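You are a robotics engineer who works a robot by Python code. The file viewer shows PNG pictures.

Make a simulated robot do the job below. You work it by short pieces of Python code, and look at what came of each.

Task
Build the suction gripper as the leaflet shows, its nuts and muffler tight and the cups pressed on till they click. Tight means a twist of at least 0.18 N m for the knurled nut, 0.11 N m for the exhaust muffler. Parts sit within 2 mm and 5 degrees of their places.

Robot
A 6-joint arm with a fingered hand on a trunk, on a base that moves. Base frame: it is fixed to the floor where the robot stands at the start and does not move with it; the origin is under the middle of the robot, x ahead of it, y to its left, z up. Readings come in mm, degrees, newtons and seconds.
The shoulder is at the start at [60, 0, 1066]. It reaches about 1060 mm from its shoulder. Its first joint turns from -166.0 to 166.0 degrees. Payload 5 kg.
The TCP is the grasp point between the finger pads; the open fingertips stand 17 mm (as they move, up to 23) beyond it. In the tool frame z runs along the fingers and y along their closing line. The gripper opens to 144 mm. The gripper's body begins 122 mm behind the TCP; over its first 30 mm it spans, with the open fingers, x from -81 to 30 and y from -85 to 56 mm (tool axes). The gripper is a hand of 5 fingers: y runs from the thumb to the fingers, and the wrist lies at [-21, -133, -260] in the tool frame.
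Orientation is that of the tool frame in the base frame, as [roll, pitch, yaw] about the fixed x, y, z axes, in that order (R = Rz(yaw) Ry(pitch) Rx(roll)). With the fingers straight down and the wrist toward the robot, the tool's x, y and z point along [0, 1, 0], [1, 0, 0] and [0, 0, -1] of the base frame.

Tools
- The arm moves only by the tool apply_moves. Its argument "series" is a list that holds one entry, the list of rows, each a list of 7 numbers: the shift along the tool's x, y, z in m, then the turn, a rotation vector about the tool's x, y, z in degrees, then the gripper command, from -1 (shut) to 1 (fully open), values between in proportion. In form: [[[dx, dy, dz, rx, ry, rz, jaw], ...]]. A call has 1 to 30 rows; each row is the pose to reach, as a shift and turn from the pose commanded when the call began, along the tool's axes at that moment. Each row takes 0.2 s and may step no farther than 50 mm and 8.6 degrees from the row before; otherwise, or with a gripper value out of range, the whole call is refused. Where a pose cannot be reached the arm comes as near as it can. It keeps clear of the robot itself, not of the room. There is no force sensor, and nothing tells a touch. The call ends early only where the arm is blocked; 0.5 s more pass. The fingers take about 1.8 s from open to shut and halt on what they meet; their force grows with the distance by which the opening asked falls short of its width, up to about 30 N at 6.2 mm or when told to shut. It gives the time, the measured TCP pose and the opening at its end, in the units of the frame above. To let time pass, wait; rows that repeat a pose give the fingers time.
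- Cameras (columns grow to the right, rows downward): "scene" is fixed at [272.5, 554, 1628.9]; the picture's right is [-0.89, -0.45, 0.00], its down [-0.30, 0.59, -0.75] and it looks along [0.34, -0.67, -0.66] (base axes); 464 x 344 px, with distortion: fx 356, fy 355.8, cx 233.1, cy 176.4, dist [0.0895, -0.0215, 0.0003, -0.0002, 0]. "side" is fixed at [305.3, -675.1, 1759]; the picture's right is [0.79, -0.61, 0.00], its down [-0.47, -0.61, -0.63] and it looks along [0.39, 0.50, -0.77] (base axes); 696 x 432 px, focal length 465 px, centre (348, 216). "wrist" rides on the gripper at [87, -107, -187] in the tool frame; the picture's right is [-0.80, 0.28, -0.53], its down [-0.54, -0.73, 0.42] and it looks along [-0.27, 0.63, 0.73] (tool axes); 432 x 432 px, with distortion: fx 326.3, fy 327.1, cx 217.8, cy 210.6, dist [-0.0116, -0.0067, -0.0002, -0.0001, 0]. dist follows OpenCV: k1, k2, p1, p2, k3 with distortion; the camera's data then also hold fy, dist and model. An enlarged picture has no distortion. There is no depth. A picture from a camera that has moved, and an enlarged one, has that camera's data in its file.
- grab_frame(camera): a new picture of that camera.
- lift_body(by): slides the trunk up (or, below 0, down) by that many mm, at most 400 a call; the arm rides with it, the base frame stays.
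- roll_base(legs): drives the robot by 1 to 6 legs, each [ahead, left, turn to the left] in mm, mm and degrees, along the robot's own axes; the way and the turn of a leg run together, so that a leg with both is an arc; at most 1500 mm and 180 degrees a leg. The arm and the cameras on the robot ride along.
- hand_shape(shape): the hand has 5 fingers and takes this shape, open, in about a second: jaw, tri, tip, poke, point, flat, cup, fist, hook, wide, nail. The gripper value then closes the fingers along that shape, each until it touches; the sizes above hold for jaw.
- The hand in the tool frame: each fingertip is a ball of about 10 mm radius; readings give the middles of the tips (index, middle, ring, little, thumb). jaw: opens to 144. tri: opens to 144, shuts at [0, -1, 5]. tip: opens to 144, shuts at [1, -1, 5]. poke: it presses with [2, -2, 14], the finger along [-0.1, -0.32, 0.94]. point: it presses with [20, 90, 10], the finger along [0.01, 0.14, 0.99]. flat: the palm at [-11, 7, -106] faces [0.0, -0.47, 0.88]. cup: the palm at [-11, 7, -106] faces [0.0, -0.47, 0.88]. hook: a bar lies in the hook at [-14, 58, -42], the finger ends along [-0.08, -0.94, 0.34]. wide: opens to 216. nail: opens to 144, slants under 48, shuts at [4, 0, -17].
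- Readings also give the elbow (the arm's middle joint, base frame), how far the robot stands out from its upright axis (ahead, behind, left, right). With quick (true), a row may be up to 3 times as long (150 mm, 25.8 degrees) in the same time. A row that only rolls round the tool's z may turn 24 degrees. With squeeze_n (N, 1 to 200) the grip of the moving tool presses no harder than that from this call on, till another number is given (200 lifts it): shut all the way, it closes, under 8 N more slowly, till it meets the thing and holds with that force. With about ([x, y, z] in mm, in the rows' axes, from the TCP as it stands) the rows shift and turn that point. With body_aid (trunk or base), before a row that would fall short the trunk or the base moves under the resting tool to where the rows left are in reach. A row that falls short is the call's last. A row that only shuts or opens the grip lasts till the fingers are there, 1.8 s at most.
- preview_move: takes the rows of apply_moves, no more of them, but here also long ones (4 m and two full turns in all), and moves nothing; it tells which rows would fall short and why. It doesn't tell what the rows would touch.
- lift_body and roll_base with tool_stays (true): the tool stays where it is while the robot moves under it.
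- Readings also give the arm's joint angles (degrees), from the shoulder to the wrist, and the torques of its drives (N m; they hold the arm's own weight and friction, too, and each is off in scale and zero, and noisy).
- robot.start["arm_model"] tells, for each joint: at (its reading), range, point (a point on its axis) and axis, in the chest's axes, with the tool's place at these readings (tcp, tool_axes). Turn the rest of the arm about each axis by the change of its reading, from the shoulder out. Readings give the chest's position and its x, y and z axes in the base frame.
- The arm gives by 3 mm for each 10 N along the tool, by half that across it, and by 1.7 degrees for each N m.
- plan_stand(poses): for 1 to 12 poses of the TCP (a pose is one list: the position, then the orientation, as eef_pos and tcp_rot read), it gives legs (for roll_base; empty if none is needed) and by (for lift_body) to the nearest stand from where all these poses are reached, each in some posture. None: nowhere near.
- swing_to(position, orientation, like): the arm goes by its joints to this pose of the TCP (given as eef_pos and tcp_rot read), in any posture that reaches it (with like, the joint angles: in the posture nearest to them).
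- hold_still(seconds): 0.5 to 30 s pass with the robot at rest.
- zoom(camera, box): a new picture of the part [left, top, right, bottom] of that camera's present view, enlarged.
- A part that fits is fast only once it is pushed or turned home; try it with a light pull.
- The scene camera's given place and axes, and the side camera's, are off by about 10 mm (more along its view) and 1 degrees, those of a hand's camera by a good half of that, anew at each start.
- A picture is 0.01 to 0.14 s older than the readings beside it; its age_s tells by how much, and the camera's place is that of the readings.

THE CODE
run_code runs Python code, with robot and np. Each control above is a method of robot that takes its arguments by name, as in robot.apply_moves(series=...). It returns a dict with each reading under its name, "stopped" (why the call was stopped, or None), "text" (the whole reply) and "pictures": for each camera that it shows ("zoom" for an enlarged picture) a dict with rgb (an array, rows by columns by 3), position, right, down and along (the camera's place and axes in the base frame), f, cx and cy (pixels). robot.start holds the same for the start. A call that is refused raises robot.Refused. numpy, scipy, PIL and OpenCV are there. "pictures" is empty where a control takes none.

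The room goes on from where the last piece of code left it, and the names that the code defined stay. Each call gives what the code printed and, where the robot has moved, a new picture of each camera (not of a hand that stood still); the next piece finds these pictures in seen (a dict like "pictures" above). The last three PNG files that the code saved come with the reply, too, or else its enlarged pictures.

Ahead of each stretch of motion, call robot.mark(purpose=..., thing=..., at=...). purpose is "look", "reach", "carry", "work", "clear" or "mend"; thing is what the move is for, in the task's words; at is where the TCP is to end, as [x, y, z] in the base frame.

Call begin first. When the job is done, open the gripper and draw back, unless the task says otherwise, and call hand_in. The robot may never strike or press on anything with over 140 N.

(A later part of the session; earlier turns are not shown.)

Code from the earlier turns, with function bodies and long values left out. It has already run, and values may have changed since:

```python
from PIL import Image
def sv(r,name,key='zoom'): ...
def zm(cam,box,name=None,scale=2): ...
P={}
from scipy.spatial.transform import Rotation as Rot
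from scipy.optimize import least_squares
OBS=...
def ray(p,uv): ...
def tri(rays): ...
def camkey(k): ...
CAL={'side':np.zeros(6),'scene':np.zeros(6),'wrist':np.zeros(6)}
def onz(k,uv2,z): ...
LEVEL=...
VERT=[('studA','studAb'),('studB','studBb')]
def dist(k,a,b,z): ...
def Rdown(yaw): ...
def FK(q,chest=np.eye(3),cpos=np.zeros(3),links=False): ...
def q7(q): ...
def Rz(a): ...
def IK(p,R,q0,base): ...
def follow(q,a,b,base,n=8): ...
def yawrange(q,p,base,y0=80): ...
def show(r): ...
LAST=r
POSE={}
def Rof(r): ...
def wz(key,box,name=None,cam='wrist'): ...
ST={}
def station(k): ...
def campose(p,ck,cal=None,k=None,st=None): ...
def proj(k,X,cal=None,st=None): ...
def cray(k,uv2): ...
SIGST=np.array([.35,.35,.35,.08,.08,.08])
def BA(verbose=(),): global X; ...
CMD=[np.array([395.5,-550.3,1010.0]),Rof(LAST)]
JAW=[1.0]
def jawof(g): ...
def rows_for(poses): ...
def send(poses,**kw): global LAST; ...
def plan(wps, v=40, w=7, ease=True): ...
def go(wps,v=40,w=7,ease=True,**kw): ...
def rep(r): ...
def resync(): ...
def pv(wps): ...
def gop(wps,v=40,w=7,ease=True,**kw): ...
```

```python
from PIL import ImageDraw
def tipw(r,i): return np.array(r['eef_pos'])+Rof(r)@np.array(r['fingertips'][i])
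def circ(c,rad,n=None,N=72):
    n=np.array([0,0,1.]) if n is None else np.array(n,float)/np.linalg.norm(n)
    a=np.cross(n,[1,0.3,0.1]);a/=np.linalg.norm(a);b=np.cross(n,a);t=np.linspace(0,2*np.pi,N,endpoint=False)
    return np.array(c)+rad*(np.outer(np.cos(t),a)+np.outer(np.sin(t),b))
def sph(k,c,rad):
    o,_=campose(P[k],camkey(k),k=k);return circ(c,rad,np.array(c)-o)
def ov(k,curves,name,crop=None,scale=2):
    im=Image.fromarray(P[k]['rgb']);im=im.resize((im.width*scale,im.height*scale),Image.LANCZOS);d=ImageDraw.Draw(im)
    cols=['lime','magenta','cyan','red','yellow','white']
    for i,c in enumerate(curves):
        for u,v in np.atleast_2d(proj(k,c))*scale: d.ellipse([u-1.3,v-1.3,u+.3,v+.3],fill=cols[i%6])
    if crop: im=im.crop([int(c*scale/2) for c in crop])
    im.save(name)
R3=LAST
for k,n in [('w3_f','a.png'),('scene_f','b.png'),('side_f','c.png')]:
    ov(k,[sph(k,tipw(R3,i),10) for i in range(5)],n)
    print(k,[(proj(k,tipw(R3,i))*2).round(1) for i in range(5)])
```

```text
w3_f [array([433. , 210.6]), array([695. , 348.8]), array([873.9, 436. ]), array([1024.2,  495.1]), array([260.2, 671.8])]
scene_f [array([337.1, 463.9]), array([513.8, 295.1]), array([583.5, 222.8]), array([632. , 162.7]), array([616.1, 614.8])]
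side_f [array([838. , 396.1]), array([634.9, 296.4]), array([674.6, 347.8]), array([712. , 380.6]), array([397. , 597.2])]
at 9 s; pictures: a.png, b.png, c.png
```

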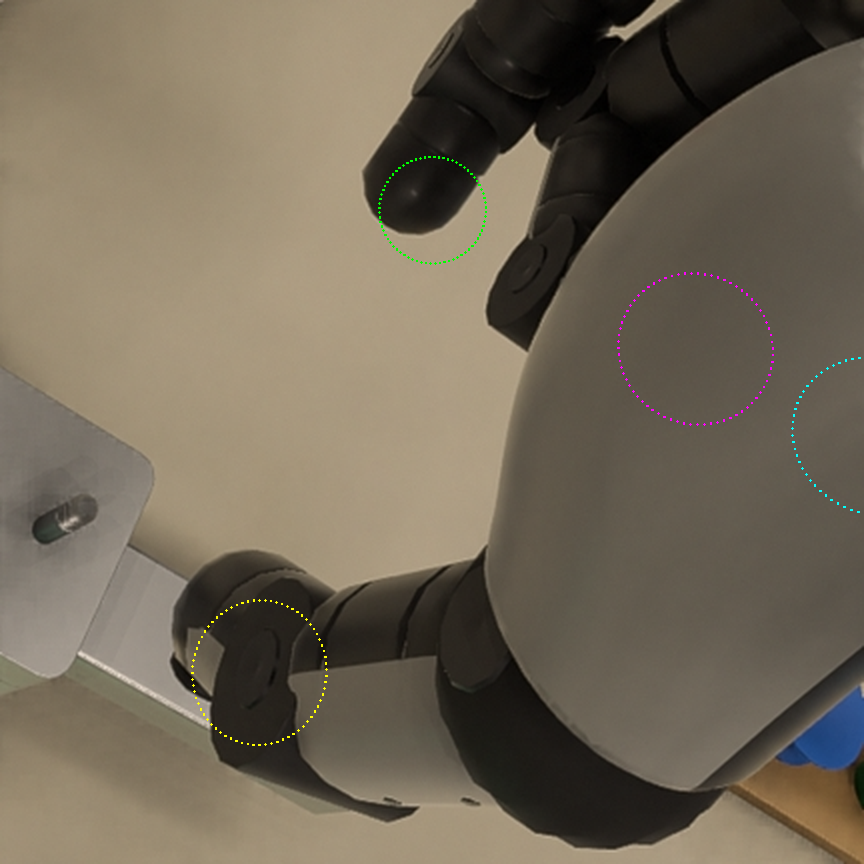

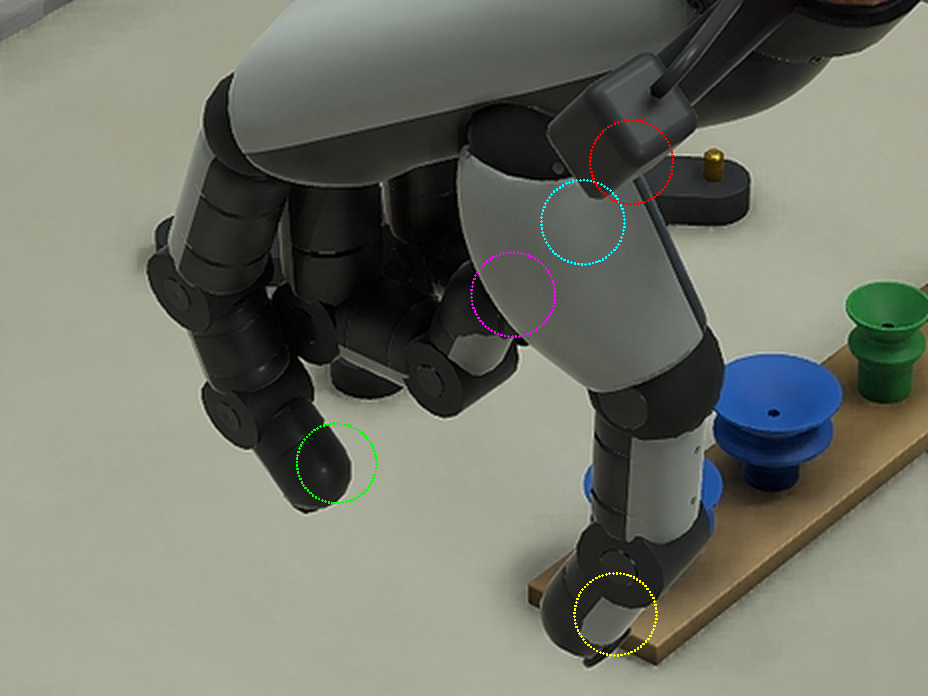

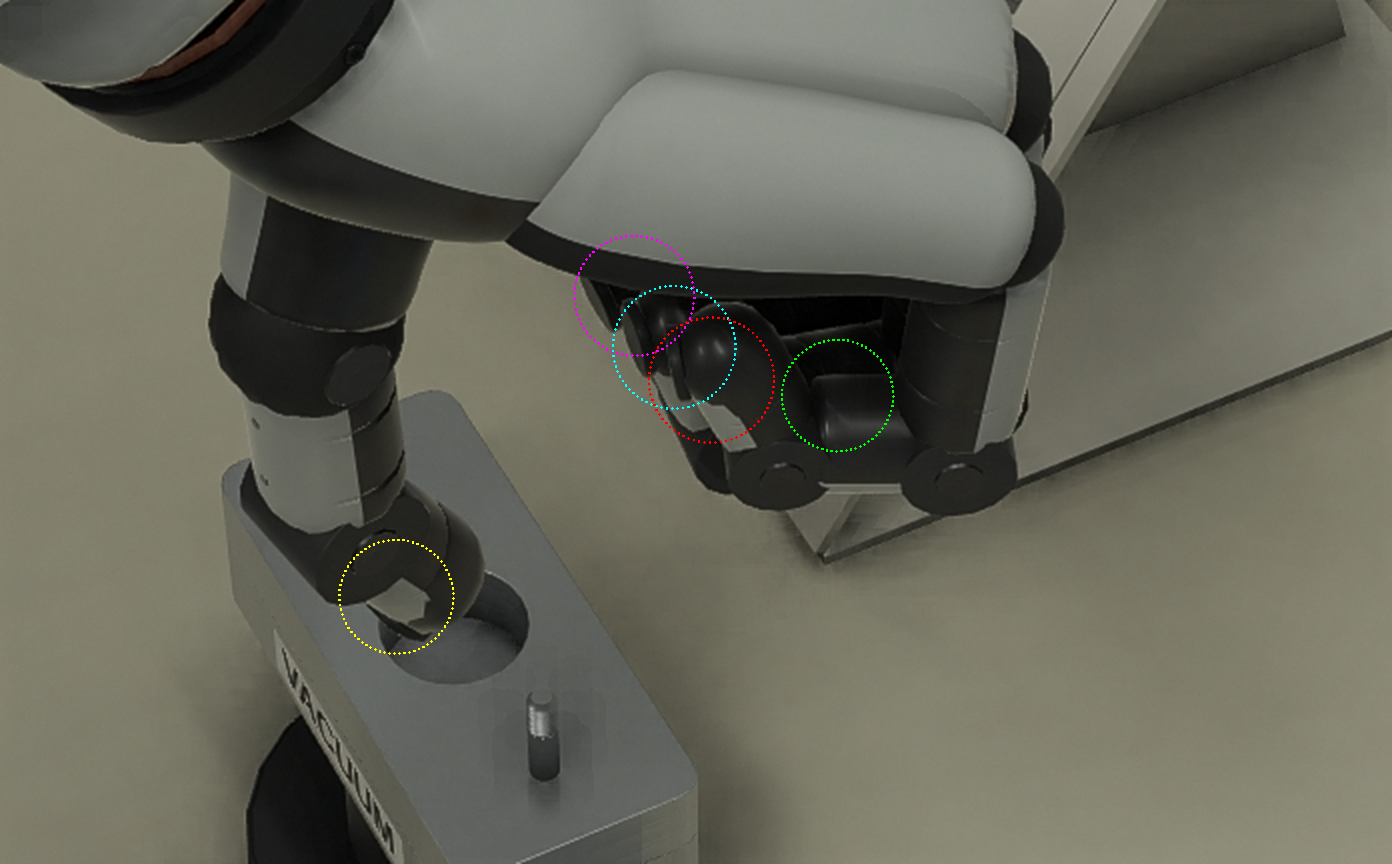

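```python
TOBS=[] # (pic, station, (p,R) reading, tool point, uv2, sigma px)
def tobs(k,stn,r,i,uv,s=1.5): TOBS.append((k,stn,np.array(r['eef_pos']),Rof(r),np.array(r['fingertips'][i]),np.array(uv)/2,s))
def stpose(stn,p,R,st=None):
    s=(ST if st is None else st).get(stn,np.zeros(6))
    return p+s[:3],Rot.from_rotvec(np.radians(s[3:])).as_matrix()@R
tobs('w3_f','w3',R3,0,(419,180));tobs('w3_f','w3',R3,4,(249,624),2)
tobs('scene_f','w3',R3,0,(313,471));tobs('scene_f','w3',R3,4,(584,615))
tobs('side_f','w3',R3,4,(426,570),2);tobs('side_f','w3',R3,3,(733,358),2)
def BA(verbose=()):
    global X
    names=[n for n in sorted({n for o in OBS.values() for n in o}) if sum(n in o for o in OBS.values())>1]
    sts=sorted({station(k) for k in OBS if camkey(k)=='wrist'}|{t[1] for t in TOBS});ns_=len(sts);b=18+6*ns_
    x0=np.concatenate([CAL['side'],CAL['scene'],CAL['wrist']]+[ST.get(s,np.zeros(6)) for s in sts]+[tri([cray(k,o[n]) for k,o in OBS.items() if n in o])[0] for n in names])
    idx={n:i for i,n in enumerate(names)}
    pre=[(k,[idx[n] for n in o if n in idx],np.array([o[n] for n in o if n in idx])/2) for k,o in OBS.items() if any(n in idx for n in o)]
    def res(x):
        cal={'side':x[:6],'scene':x[6:12],'wrist':x[12:18]};Xs=x[b:].reshape(-1,3);r=[]
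        st={s:x[18+6*i:24+6*i] for i,s in enumerate(sts)}
        for k,ii,uv in pre: r.append(((proj(k,Xs[ii],cal,st)-uv)/0.5).ravel())
        for k,stn,p,R,t,uv,sg in TOBS:
            p2,R2=stpose(stn,p,R,st);r.append((proj(k,p2+R2@t,cal,st)-uv)/sg)
        for c,s in(('side',1),('scene',1),('wrist',.6)):
            r.append(cal[c]/(s*np.array([8,8,12,.8,.8,.8])))
        for s in sts: r.append(st[s]/SIGST)
        for g in LEVEL:
            z=np.array([Xs[idx[n],2] for n in g if n in idx]);r.append((z-z.mean())/0.15)
        for a,c in VERT: r.append((Xs[idx[a],:2]-Xs[idx[c],:2])/0.2)
        return np.concatenate(r)
    s=least_squares(res,x0,loss='soft_l1',f_scale=2,x_scale='jac',max_nfev=25)
    CAL['side'],CAL['scene'],CAL['wrist']=s.x[:6],s.x[6:12],s.x[12:18]
    for i,k in enumerate(sts): ST[k]=s.x[18+6*i:24+6*i]
    X={n:s.x[b+3*i:b+3+3*i] for n,i in idx.items()}
    sd=np.sqrt(np.diag(np.linalg.inv(s.jac.T@s.jac)))
    print(CAL,'cost',round(s.cost,1),'sd wrist',sd[12:18]);print({k:ST[k] for k in sts[-4:]})
    print('tips',[(k,np.round(2*(proj(k,(lambda a:a[0]+a[1]@t)(stpose(stn,p,R)))-uv),1).tolist()) for k,stn,p,R,t,uv,sg in TOBS[-8:]])
    for n in verbose: print(n,X[n],sd[b+3*idx[n]:b+3+3*idx[n]],[(k[:7],np.round(proj(k,X[n])*2-o[n],1).tolist()) for k,o in OBS.items() if n in o])
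BA(['bore','filt','nut1','gc'])
```

```text
{'side': array([  7.82,   3.8 , -12.87,   0.56,  -0.52,  -0.18]), 'scene': array([ 9.63, -0.52, -5.92,  0.  , -0.26, -1.49]), 'wrist': array([-0.03,  6.31, -6.4 ,  0.22, -0.11, -0.11])} cost 67.5 sd wrist [0.49 0.48 0.76 0.08 0.08 0.06]
{'w0': array([ 0.04,  0.1 , -0.12, -0.  , -0.06,  0.01]), 'w1': array([-0.03, -0.03, -0.25, -0.02,  0.02,  0.02]), 'w2': array([-0.1 , -0.09,  0.7 ,  0.11, -0.01, -0.06]), 'w3': array([ 0.1 ,  0.04, -0.15, -0.07,  0.06,  0.03])}
tips [('w3_f', [1.8, -0.6]), ('w3_f', [-0.7, -1.6]), ('scene_f', [-3.6, -3.7]), ('scene_f', [2.5, 2.9]), ('side_f', [-6.4, 5.6]), ('side_f', [1.6, -0.4])]
bore [ 678.36 -106.    921.38] [0.59 0.56 0.71] [('side_bo', [-1.7, 0.3]), ('scene_b', [0.5, 1.3]), ('w0_body', [-0.6, 0.8]), ('w3_body', [1.0, -1.3])]
filt [713.53 314.02 868.72] [0.94 0.9  1.29] [('side_fi', [-0.1, 0.1]), ('scene_f', [-0.1, -0.1])]
nut1 [ 545.72 -407.01  874.  ] [0.58 0.49 0.7 ] [('side_ra', [0.0, -0.1]), ('scene_r', [-0.3, -0.1]), ('w0_rack', [0.0, 0.1]), ('w1_rack', [-0.4, 0.3]), ('w2_rack', [0.2, -0.0])]
gc [1046.15 -231.74  854.34] [0.99 0.7  1.02] [('side_ga', [-0.3, -1.1]), ('w0_gask', [-0.1, -0.2]), ('w3_gask', [0.7, 0.4])]
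at 9 s; pictures: none, as the robot has not moved
```

```python
OFF=np.array(LAST['eef_pos'])-CMD[0]
CMD[0]=CMD[0]+OFF*0.0
robot.mark(purpose='reach',thing='filter',at=[713,314,870])
r=gop([([690,100,1000],86,None),([711,312,905],90,jawof(44))])
```

```text
t 13.7 pos [710.6, 311.0, 905.2] rot [180.0, 0.0, 90.0] gap 41.2 err [-0.4 -1.   0.2] [-0. -0.  0.] tips [1.7, 32.2, -15.7] [2.1, -34.6, -17.9] stop None
    q [-51.7, 21.6, 0.0, 88.6, -53.2, 59.7, 54.4] tau [-0.24, -30.63, 0.19, -17.68, -1.9, -1.19, -0.05] chest [163.9, -150.3, 956.7]
at 14 s; pictures: scene, wrist, side
```

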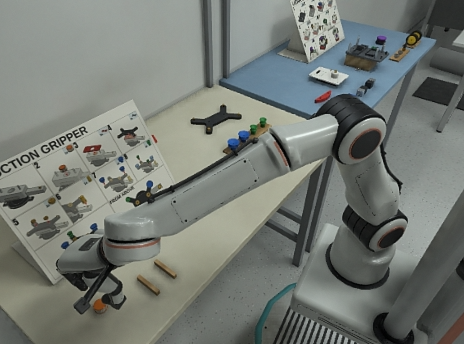

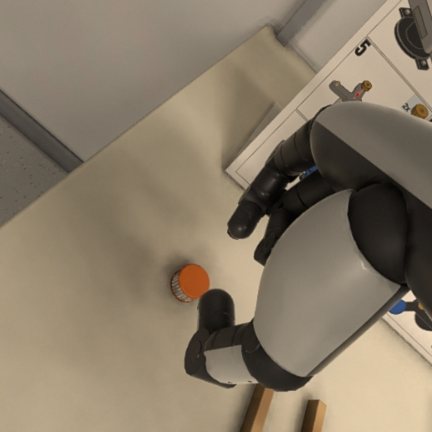

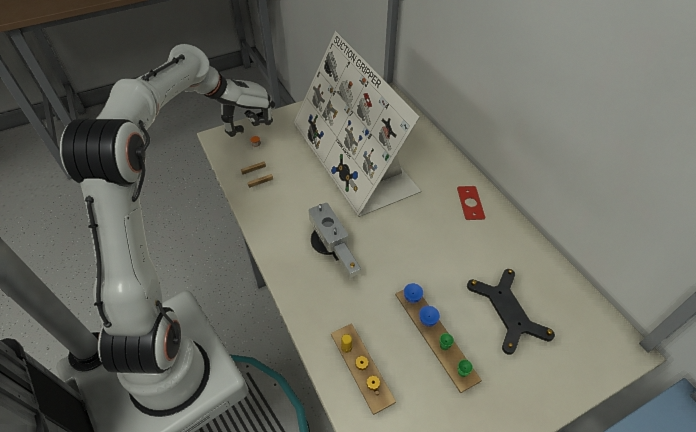

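```python
R4=LAST
wz('w4_f',[150,200,290,340]);P['scene_f4']=zm('scene',[62,268,140,326]);P['side_f4']=zm('side',[192,92,308,164])
for k,n in [('w4_f','a.png'),('scene_f4','b.png'),('side_f4','c.png')]:
    ov(k,[sph(k,tipw(R4,0),10),sph(k,tipw(R4,4),11),circ(X['filt'],13.9)],n)
    print(k,[(proj(k,tipw(R4,i))*2).round(1) for i in (0,4)],proj(k,X['filt'])*2)
```

```text
w4_f [array([569.2, 161.9]), array([416., 665.])] [269.64 483.9 ]
scene_f4 [array([270.1, 210.7]), array([545. , 364.1])] [450.32 432.84]
side_f4 [array([833.5, 352.9]), array([582.7, 454.6])] [757.93 567.09]
at 14 s; pictures: a.png, b.png, c.png
```

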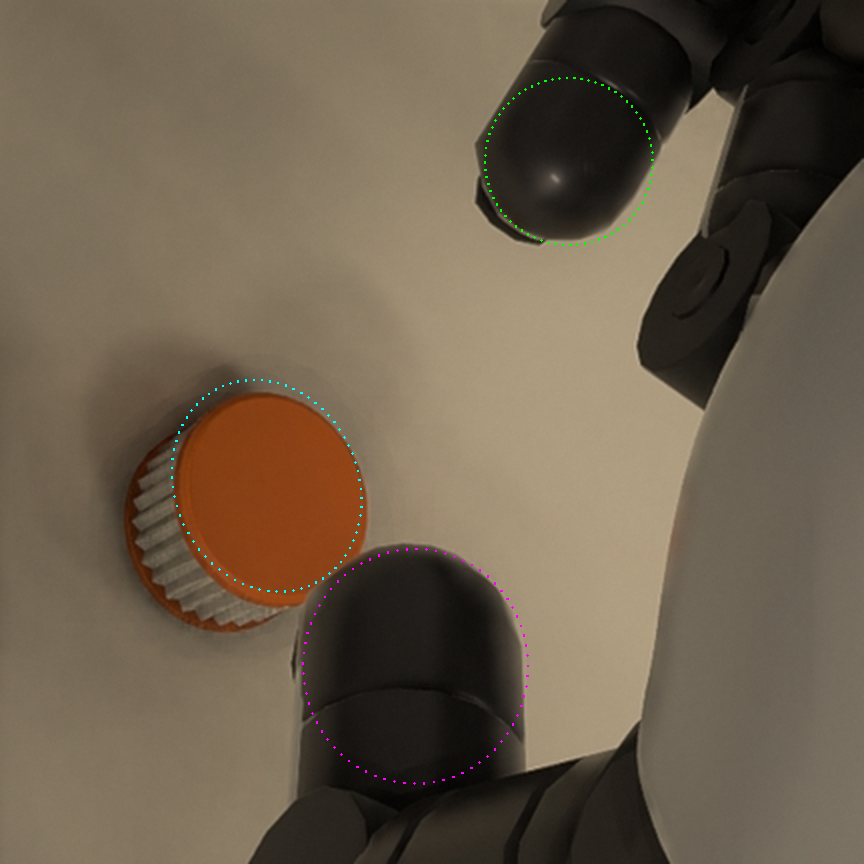

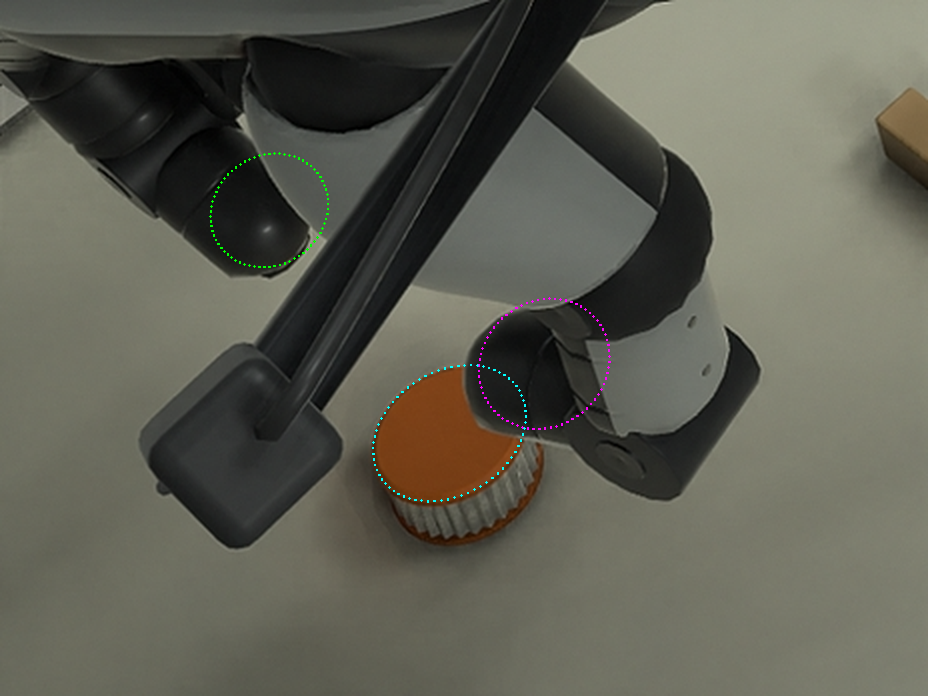

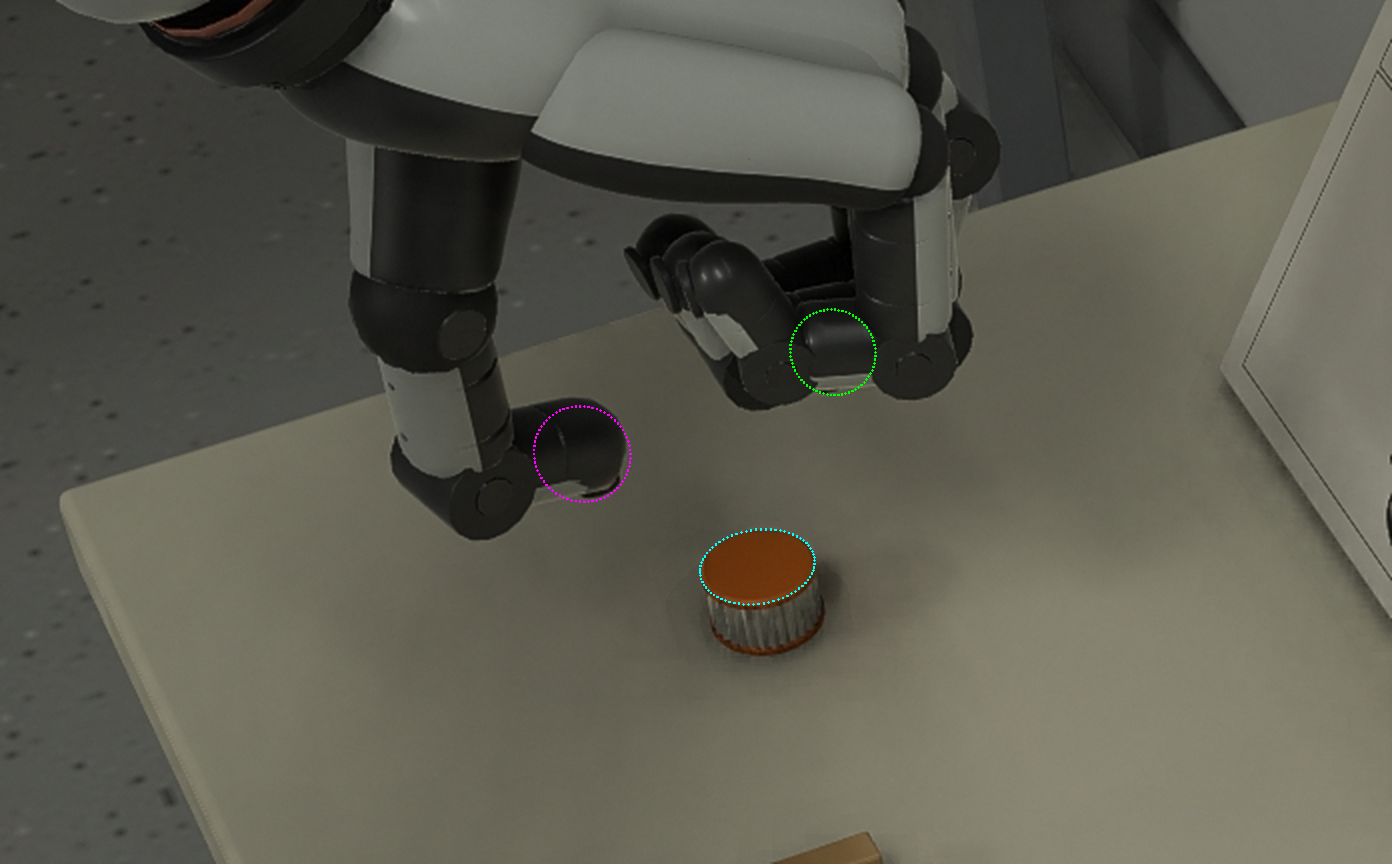

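```python
from scipy.ndimage import map_coordinates, gaussian_filter
def edgefit(k,model,x0,span=5,mask=None,iters=3,chan=None,sign=0,verbose=False,prior=None):
    # model(x)-> list of 3D polylines (closed loops). Fits x to colour edges.
    img=gaussian_filter(P[k]['rgb'].astype(float),(0.7,0.7,0));x=np.array(x0,float);H,W=img.shape[:2]
    for it in range(iters):
        sp=span if it==0 else max(2,span/(it+1))
        loops=[proj(k,c) for c in model(x)]
        uv=np.concatenate(loops);tn=np.concatenate([np.roll(l,-1,0)-np.roll(l,1,0) for l in loops])
        n=np.c_[tn[:,1],-tn[:,0]];n/=np.linalg.norm(n,axis=1)[:,None]
        s=np.arange(-sp,sp+.01,.25);pts=uv[:,None]+s[None,:,None]*n[:,None]
        prof=np.stack([map_coordinates(img[...,c],[pts[...,1]-.5,pts[...,0]-.5],order=3,mode='nearest') for c in range(3)],-1)
        g=np.gradient(prof,axis=1)
        g=np.linalg.norm(g,axis=2) if chan is None else np.abs(g@np.array(chan,float))
        j=g.argmax(1);st=g.max(1);tgt=uv+s[j][:,None]*n
        ok=(j>0)&(j<len(s)-1)&(st>0.5)&(uv[:,0]>2)&(uv[:,0]<W-2)&(uv[:,1]>2)&(uv[:,1]<H-2)
        if mask is not None: ok&=mask(uv*2)
        def res(x):
            r=((np.concatenate([proj(k,c) for c in model(x)])-tgt)*n).sum(1)[ok]
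            return r if prior is None else np.r_[r,prior(x)]
        so=least_squares(res,x,loss='cauchy',f_scale=.4);x=so.x
    if verbose: print(k,'n',ok.sum(),'/',len(ok),'med',np.median(np.abs(so.fun)).round(2))
    return x
f=edgefit('w4_f',lambda x:[circ([x[0],x[1],868.7],x[2])],[*onz('w4_f',(272,498),868.7)[:2],13.9],mask=lambda u:(u[:,0]>215)&(u[:,1]<550),verbose=True);print(f,X['filt'])
FILT=np.array([f[0],f[1],868.7])
LAST=robot.hand_shape(shape='tip');JAW[0]=1.0;rep(LAST)
r=gop([([FILT[0]+.4,FILT[1]+1,897],90,0.3),([FILT[0]+.4,FILT[1]+1,892],90,jawof(42))],v=4)
```

```text
w4_f n 31 / 72 med 0.04
[712.49 312.65  13.83] [713.53 314.02 868.72]
t 14.6 pos [710.6, 311.1, 905.0] rot [180.0, 0.1, 90.0] gap 132.3 err [-0.4 -0.9  0. ] [-0.1  0.   0. ] tips [0.0, 79.6, 4.3] [1.2, -81.3, 3.1] stop None
    q [-51.7, 21.6, 0.0, 88.6, -53.2, 59.7, 54.4] tau [-0.04, -31.51, 0.78, -17.17, -1.81, -1.28, -0.04] chest [163.9, -150.2, 956.7]
t 16.3 pos [712.0, 313.8, 893.5] rot [180.0, 0.1, 90.0] gap 67.5 err [-0.89  0.15  1.5 ] [-0.1  0.   0. ] tips [0.1, 41.9, 5.6] [0.0, -46.8, 3.9] stop None
    q [-51.7, 22.5, 0.0, 88.9, -53.4, 58.6, 55.6] tau [-0.32, -31.13, 0.25, -17.57, -1.82, -1.16, -0.03] chest [163.9, -150.2, 956.7]
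at 16 s; pictures: scene, wrist, side
```

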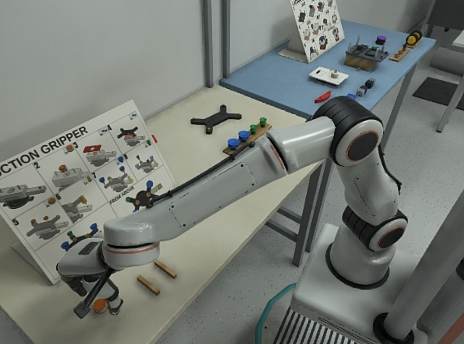

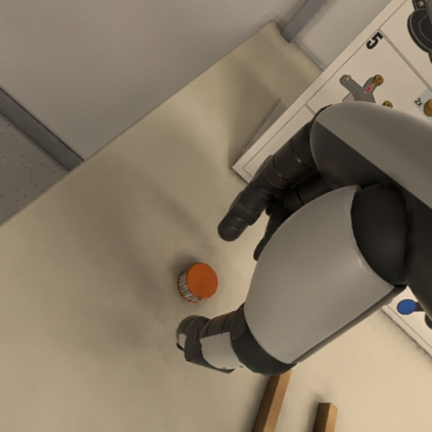

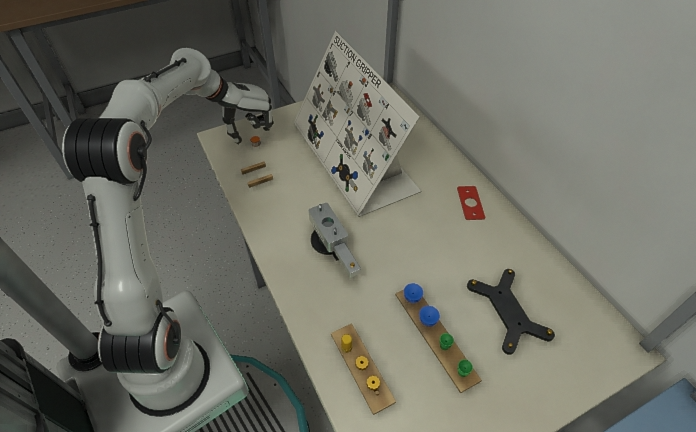

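```python
r=robot.grab_frame(camera='wrist');print(r.keys(),r['text']);print({a:b for a,b in r['pictures']['wrist'].items() if a!='rgb'})
print(robot.preview_move(series=[[[0,0,0,0,0,0,0]]])['text'],CMD[0])
R5=LAST
wz('w5_f',[150,210,290,370])
ov('w5_f',[sph('w5_f',tipw(R5,0),10),sph('w5_f',tipw(R5,4),11),circ(FILT,13.9)],'a.png')
```

```text
dict_keys(['stopped', 'text', 'taken', 'pictures']) taken
{'position': array([ 604.2,  400.8, 1080.3]), 'right': array([ 0.29, -0.8 ,  0.53]), 'down': array([-0.73, -0.54, -0.42]), 'along': array([ 0.63, -0.27, -0.73]), 'f': 326.3, 'cx': 217.8, 'cy': 210.6, 'fy': 327.1, 'dist': array([-0.01, -0.01, -0.  , -0.  ,  0.  ]), 'model': 'radial', 'age_s': 0.039}
every row is in reach
fingertips at the last pose, as now bent (base frame): [[739.0, 314.0, 889.0], [707.0, 301.0, 962.0], [703.0, 278.0, 973.0], [701.0, 262.0, 982.0], [680.0, 313.0, 890.0]] [712.89 313.65 892.  ]
at 17 s; pictures: scene, wrist, side, a.png
```

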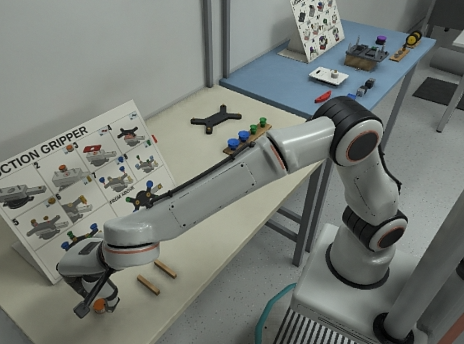

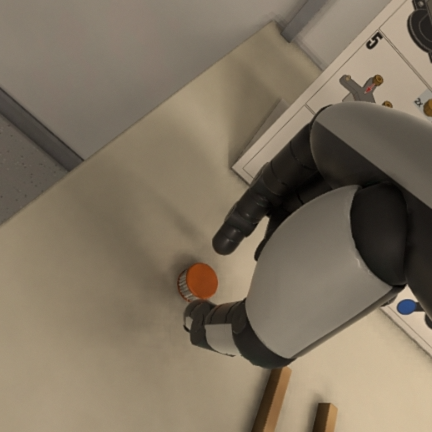

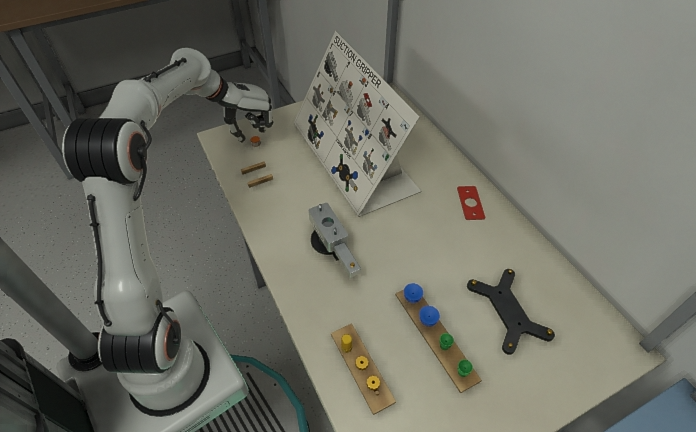

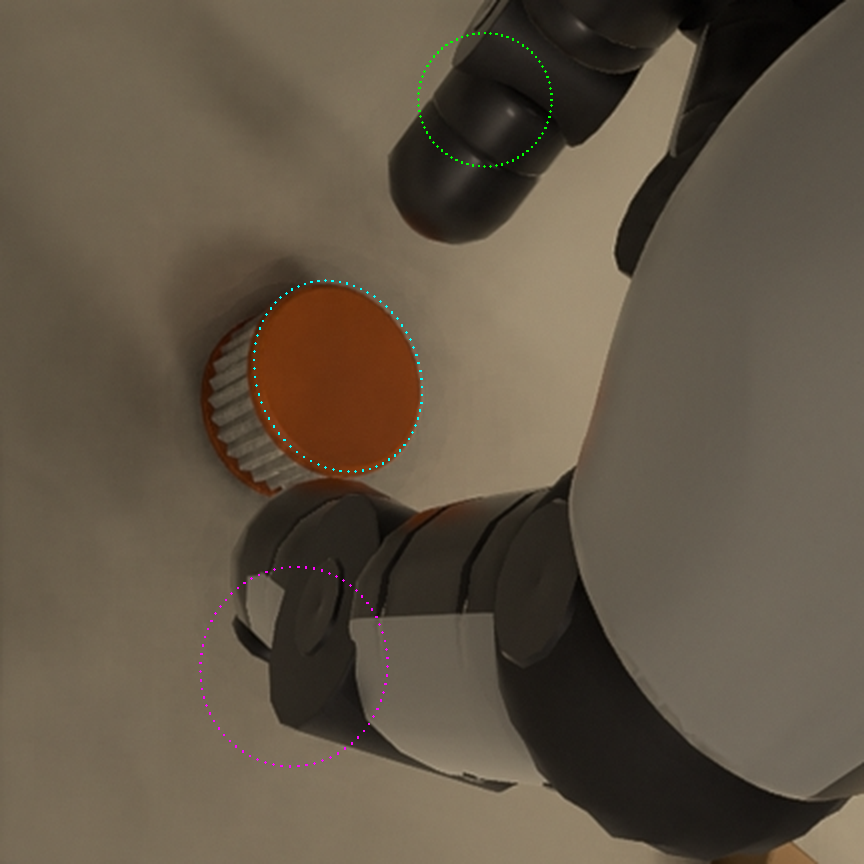

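```python
# nominal tool->camera transform from the stations so far
Ts=[];Rs_=[]
for k in ['w1_racks','w2_racks','w3_body','w4_f']:
    p,R=POSE[k];c=P[k];Ts.append(R.T@(c['position']-p));Rs_.append(R.T@np.array([c['right'],c['down'],c['along']]).T)
print(np.array(Ts));TCn=np.mean(Ts,0);RCn=Rot.from_matrix(Rs_).mean().as_matrix()
def tool_of(k):
    c=P[k];Rc=np.array([c['right'],c['down'],c['along']]).T;U,_,Vt=np.linalg.svd(Rc);R=U@Vt@RCn.T
    return c['position']-R@TCn,R
print(tool_of('w5_f')[0])
TOBS.clear()
tobs('w4_f','w4',R4,0,(562,156));tobs('w4_f','w4',R4,4,(412,660))
tobs('scene_f4','w4',R4,0,(255,222),2);tobs('scene_f4','w4',R4,4,(532,370),2);tobs('side_f4','w4',R4,4,(578,447),2)
OBS['w4_f']=dict(filt=tuple(proj('w4_f',FILT)*2))
SIGST=np.array([.7,.7,.7,.1,.1,.1])
BA(['filt','bore'])
f=edgefit('w5_f',lambda x:[circ([x[0],x[1],X['filt'][2]],x[2])],[*FILT[:2],13.9],mask=lambda u:(u[:,0]>290)&(u[:,1]<440),verbose=True);print(f)
```

```text
[[  86.89 -107.56 -186.45]
 [  85.17 -107.88 -185.1 ]
 [  86.85 -108.24 -185.54]
 [  87.6  -107.   -184.8 ]]
[711.63 314.46 894.55]
{'side': array([  8.72,   4.59, -11.98,   0.53,  -0.53,  -0.19]), 'scene': array([10.48, -0.5 , -2.72,  0.03, -0.26, -1.5 ]), 'wrist': array([ 0.5 ,  7.05, -5.21,  0.22, -0.07, -0.11])} cost 62.1 sd wrist [0.43 0.51 1.1  0.1  0.09 0.07]
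{'w1': array([-0.05,  0.11, -0.29,  0.01,  0.01,  0.03]), 'w2': array([-0.24, -0.07,  0.96,  0.12,  0.02, -0.05]), 'w3': array([-0.14, -0.32, -0.48, -0.1 ,  0.05,  0.04]), 'w4': array([ 0.3 ,  0.18,  0.14, -0.  , -0.01,  0.01])}
tips [('w4_f', [2.3, -0.1]), ('w4_f', [-2.7, 0.8]), ('scene_f4', [0.7, -4.3]), ('scene_f4', [-0.6, 1.9]), ('side_f4', [1.5, -1.0])]
filt [713.05 311.66 868.31] [0.81 0.73 0.96] [('side_fi', [-0.2, 0.2]), ('scene_f', [0.0, 0.1]), ('w4_f', [0.1, -0.1])]
bore [ 678.1  -107.63  920.94] [0.69 0.56 0.95] [('side_bo', [-1.7, 0.4]), ('scene_b', [0.4, 1.3]), ('w0_body', [-0.6, 0.8]), ('w3_body', [1.0, -1.2])]
w5_f n 31 / 72 med 0.05
[712.04 311.76  13.88]
at 17 s; pictures: none, as the robot has not moved
```

```python
TCn=np.array([87,-107,-187.])
def tobs(k,wk,r,i,uv,s=1.5):
    p,R=tool_of(wk);TOBS.append((k,station(wk),p,R,np.array(r['fingertips'][i]),np.array(uv)/2,s))
def tpose(wk): return stpose(station(wk),*tool_of(wk))
def intool(wk,Xw):
    p,R=tpose(wk);return (np.asarray(Xw)-p)@R
TOBS.clear()
tobs('w4_f','w4_f',R4,0,(562,156));tobs('w4_f','w4_f',R4,4,(412,660))
tobs('scene_f4','w4_f',R4,0,(255,222),2);tobs('scene_f4','w4_f',R4,4,(532,370),2);tobs('side_f4','w4_f',R4,4,(578,447),2)
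SIGST=np.array([.5,.5,.5,.1,.1,.1])
BA(['filt','bore'])
f=edgefit('w5_f',lambda x:[circ([x[0],x[1],X['filt'][2]],x[2])],[*X['filt'][:2],13.9],span=7,mask=lambda u:(u[:,0]>290)&(u[:,1]<440),verbose=True);print(f)
ft=intool('w5_f',[f[0],f[1],X['filt'][2]]);print('filter top in tool',ft,tpose('w5_f')[0])
```

```text
{'side': array([ 8.54,  6.1 , -9.95,  0.54, -0.55, -0.2 ]), 'scene': array([10.66,  1.82, -1.4 ,  0.04, -0.28, -1.5 ]), 'wrist': array([-1.22,  8.09, -3.63,  0.23, -0.08, -0.12])} cost 63.7 sd wrist [0.42 0.47 1.03 0.09 0.09 0.06]
{'w1': array([ 0.02,  0.08, -0.23,  0.  ,  0.02,  0.04]), 'w2': array([-0.18, -0.08,  0.89,  0.12,  0.01, -0.05]), 'w3': array([-0.22, -0.24, -0.38, -0.09,  0.05,  0.04]), 'w4': array([ 0.23,  0.18,  0.07, -0.  , -0.01,  0.01])}
tips [('w4_f', [2.5, 0.1]), ('w4_f', [-3.1, 0.7]), ('scene_f4', [1.1, -4.4]), ('scene_f4', [-0.7, 2.1]), ('side_f4', [1.4, -1.1])]
filt [712.65 312.2  865.94] [0.68 0.6  0.88] [('side_fi', [-0.2, 0.2]), ('scene_f', [0.1, 0.0]), ('w4_f', [0.1, -0.2])]
bore [ 677.87 -107.09  918.45] [0.61 0.49 0.88] [('side_bo', [-1.8, 0.4]), ('scene_b', [0.4, 1.3]), ('w0_body', [-0.5, 0.8]), ('w3_body', [1.0, -1.2])]
w5_f n 32 / 72 med 0.11
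[711.71 312.29  13.89]
filter top in tool [-1.84  0.79 27.08] [710.96 314.09 893.03]
at 17 s; pictures: none, as the robot has not moved
```

```python
def rel(d): return CMD[0]+CMD[1]@np.array(d,float)
def grip(j,n=1,**kw):
    r=send([(CMD[0].copy(),CMD[1].copy(),j)]*n,**kw);rep(r);return r
r=gop([(rel([-2.1,2.5,10]),None,None),(rel([-2.1,2.5,26.0]),None,None)],v=10)
r=grip(-1,squeeze_n=8)
wz('w6_f',[160,220,280,340],'a.png');P['side_f6']=zm('side',[192,102,308,174],'b.png');print(tool_of('w6_f')[0])
```

```text
t 18.2 pos [715.1, 310.1, 867.0] rot [180.0, 0.1, 90.0] gap 43.8 err [-0.29 -1.45  1.  ] [-0.1  0.   0. ] tips [-0.3, 31.1, 5.8] [-0.3, -33.0, 4.0] stop None
    q [-51.4, 23.6, 0.0, 91.0, -54.1, 55.3, 59.0] tau [-0.34, -31.47, 0.41, -17.04, -1.91, -1.11, -0.02] chest [163.9, -150.2, 956.8]
t 19.9 pos [715.0, 310.1, 867.1] rot [180.0, 0.1, 90.0] gap 24.4 err [-0.39 -1.45  1.1 ] [-0.1  0.   0. ] tips [0.7, 20.0, 5.4] [0.3, -24.4, 3.4] stop None
    q [-51.4, 23.6, 0.0, 91.0, -54.1, 55.3, 59.0] tau [-0.35, -31.19, 0.21, -17.6, -1.84, -1.01, -0.05] chest [163.9, -150.2, 956.7]
[713.23 311.34 868.28]
at 20 s; pictures: scene, wrist, side, a.png, b.png
```

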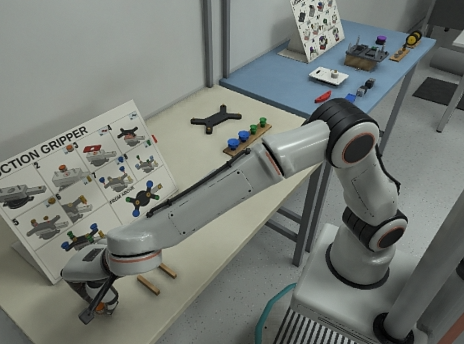

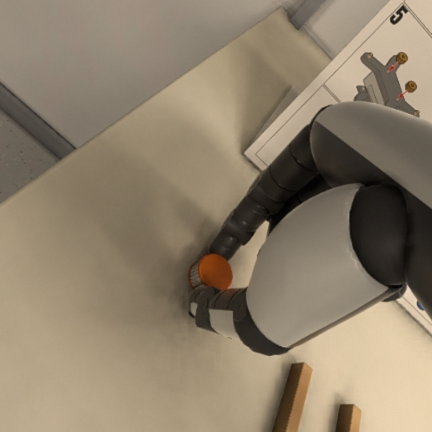

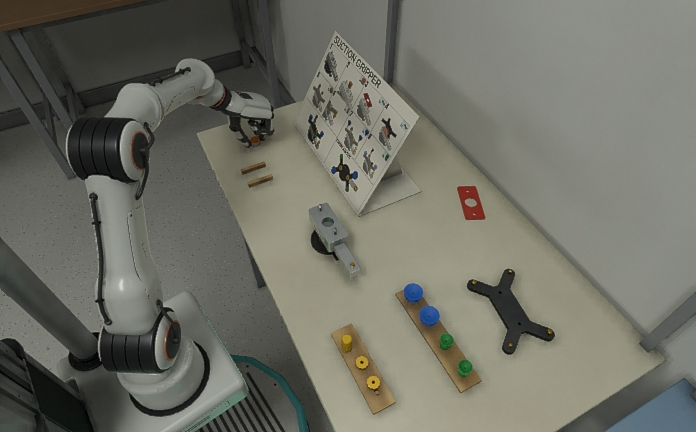

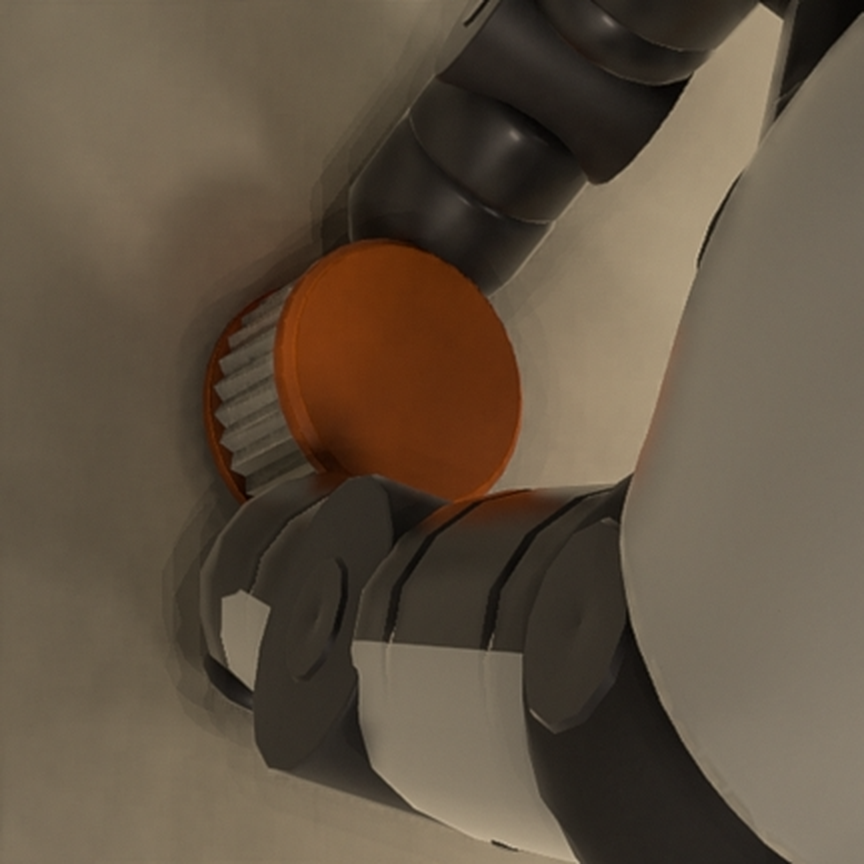

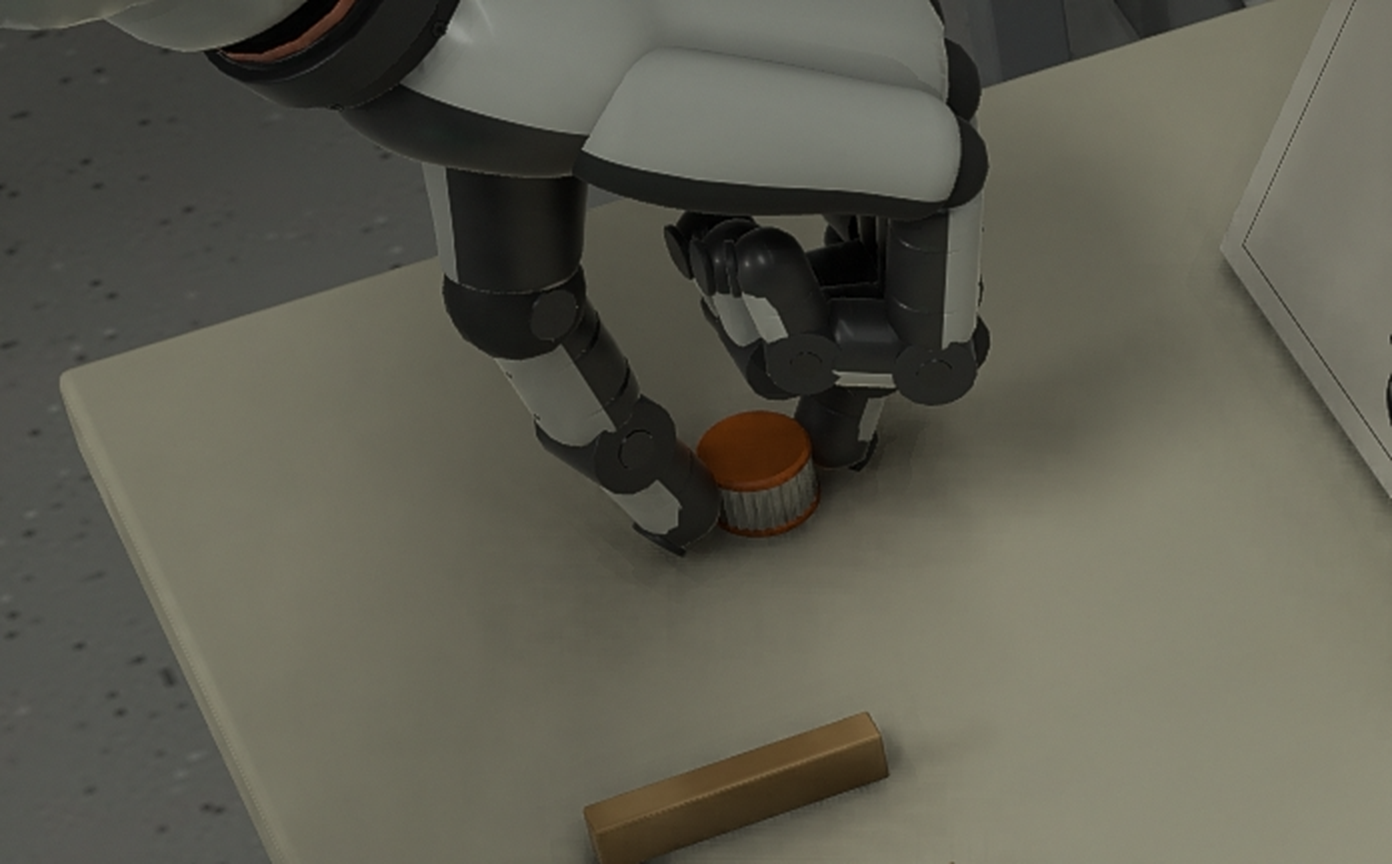

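```python
robot.mark(purpose='carry',thing='filter',at=[679,-107,934])
print(tool_of('w3_body')[0])
r=gop([(CMD[0]+[0,-3,35],None,None),([700,180,975],86,None),([680,-70,985],81,None),([679,-106,965],80,None),([679,-106.5,948],80,None)],v=35)
R7=LAST
wz('w7_f',[120,210,280,370],'a.png');P['side_f7']=zm('side',[272,180,388,252],'b.png');P['scene_f7']=zm('scene',[170,145,248,203],'c.png');print(tool_of('w7_f')[0])
```

```text
[ 686.65 -161.46 1009.27]
t 23.7 pos [678.1, -107.5, 951.2] rot [-179.9, -0.3, 80.3] gap 23.1 err [-0.9 -1.   3.2] [0.31 0.05 0.3 ] tips [1.2, 19.3, 5.5] [1.3, -24.7, 4.4] stop None
    q [-8.3, -19.1, 0.0, 127.4, -28.3, 43.3, 16.9] tau [-0.82, -12.95, 0.33, -19.14, -0.74, -1.84, -0.04] chest [164.1, -151.3, 956.4]
[ 678.57 -106.71  950.89]
at 24 s; pictures: scene, wrist, side, a.png, b.png, c.png
```

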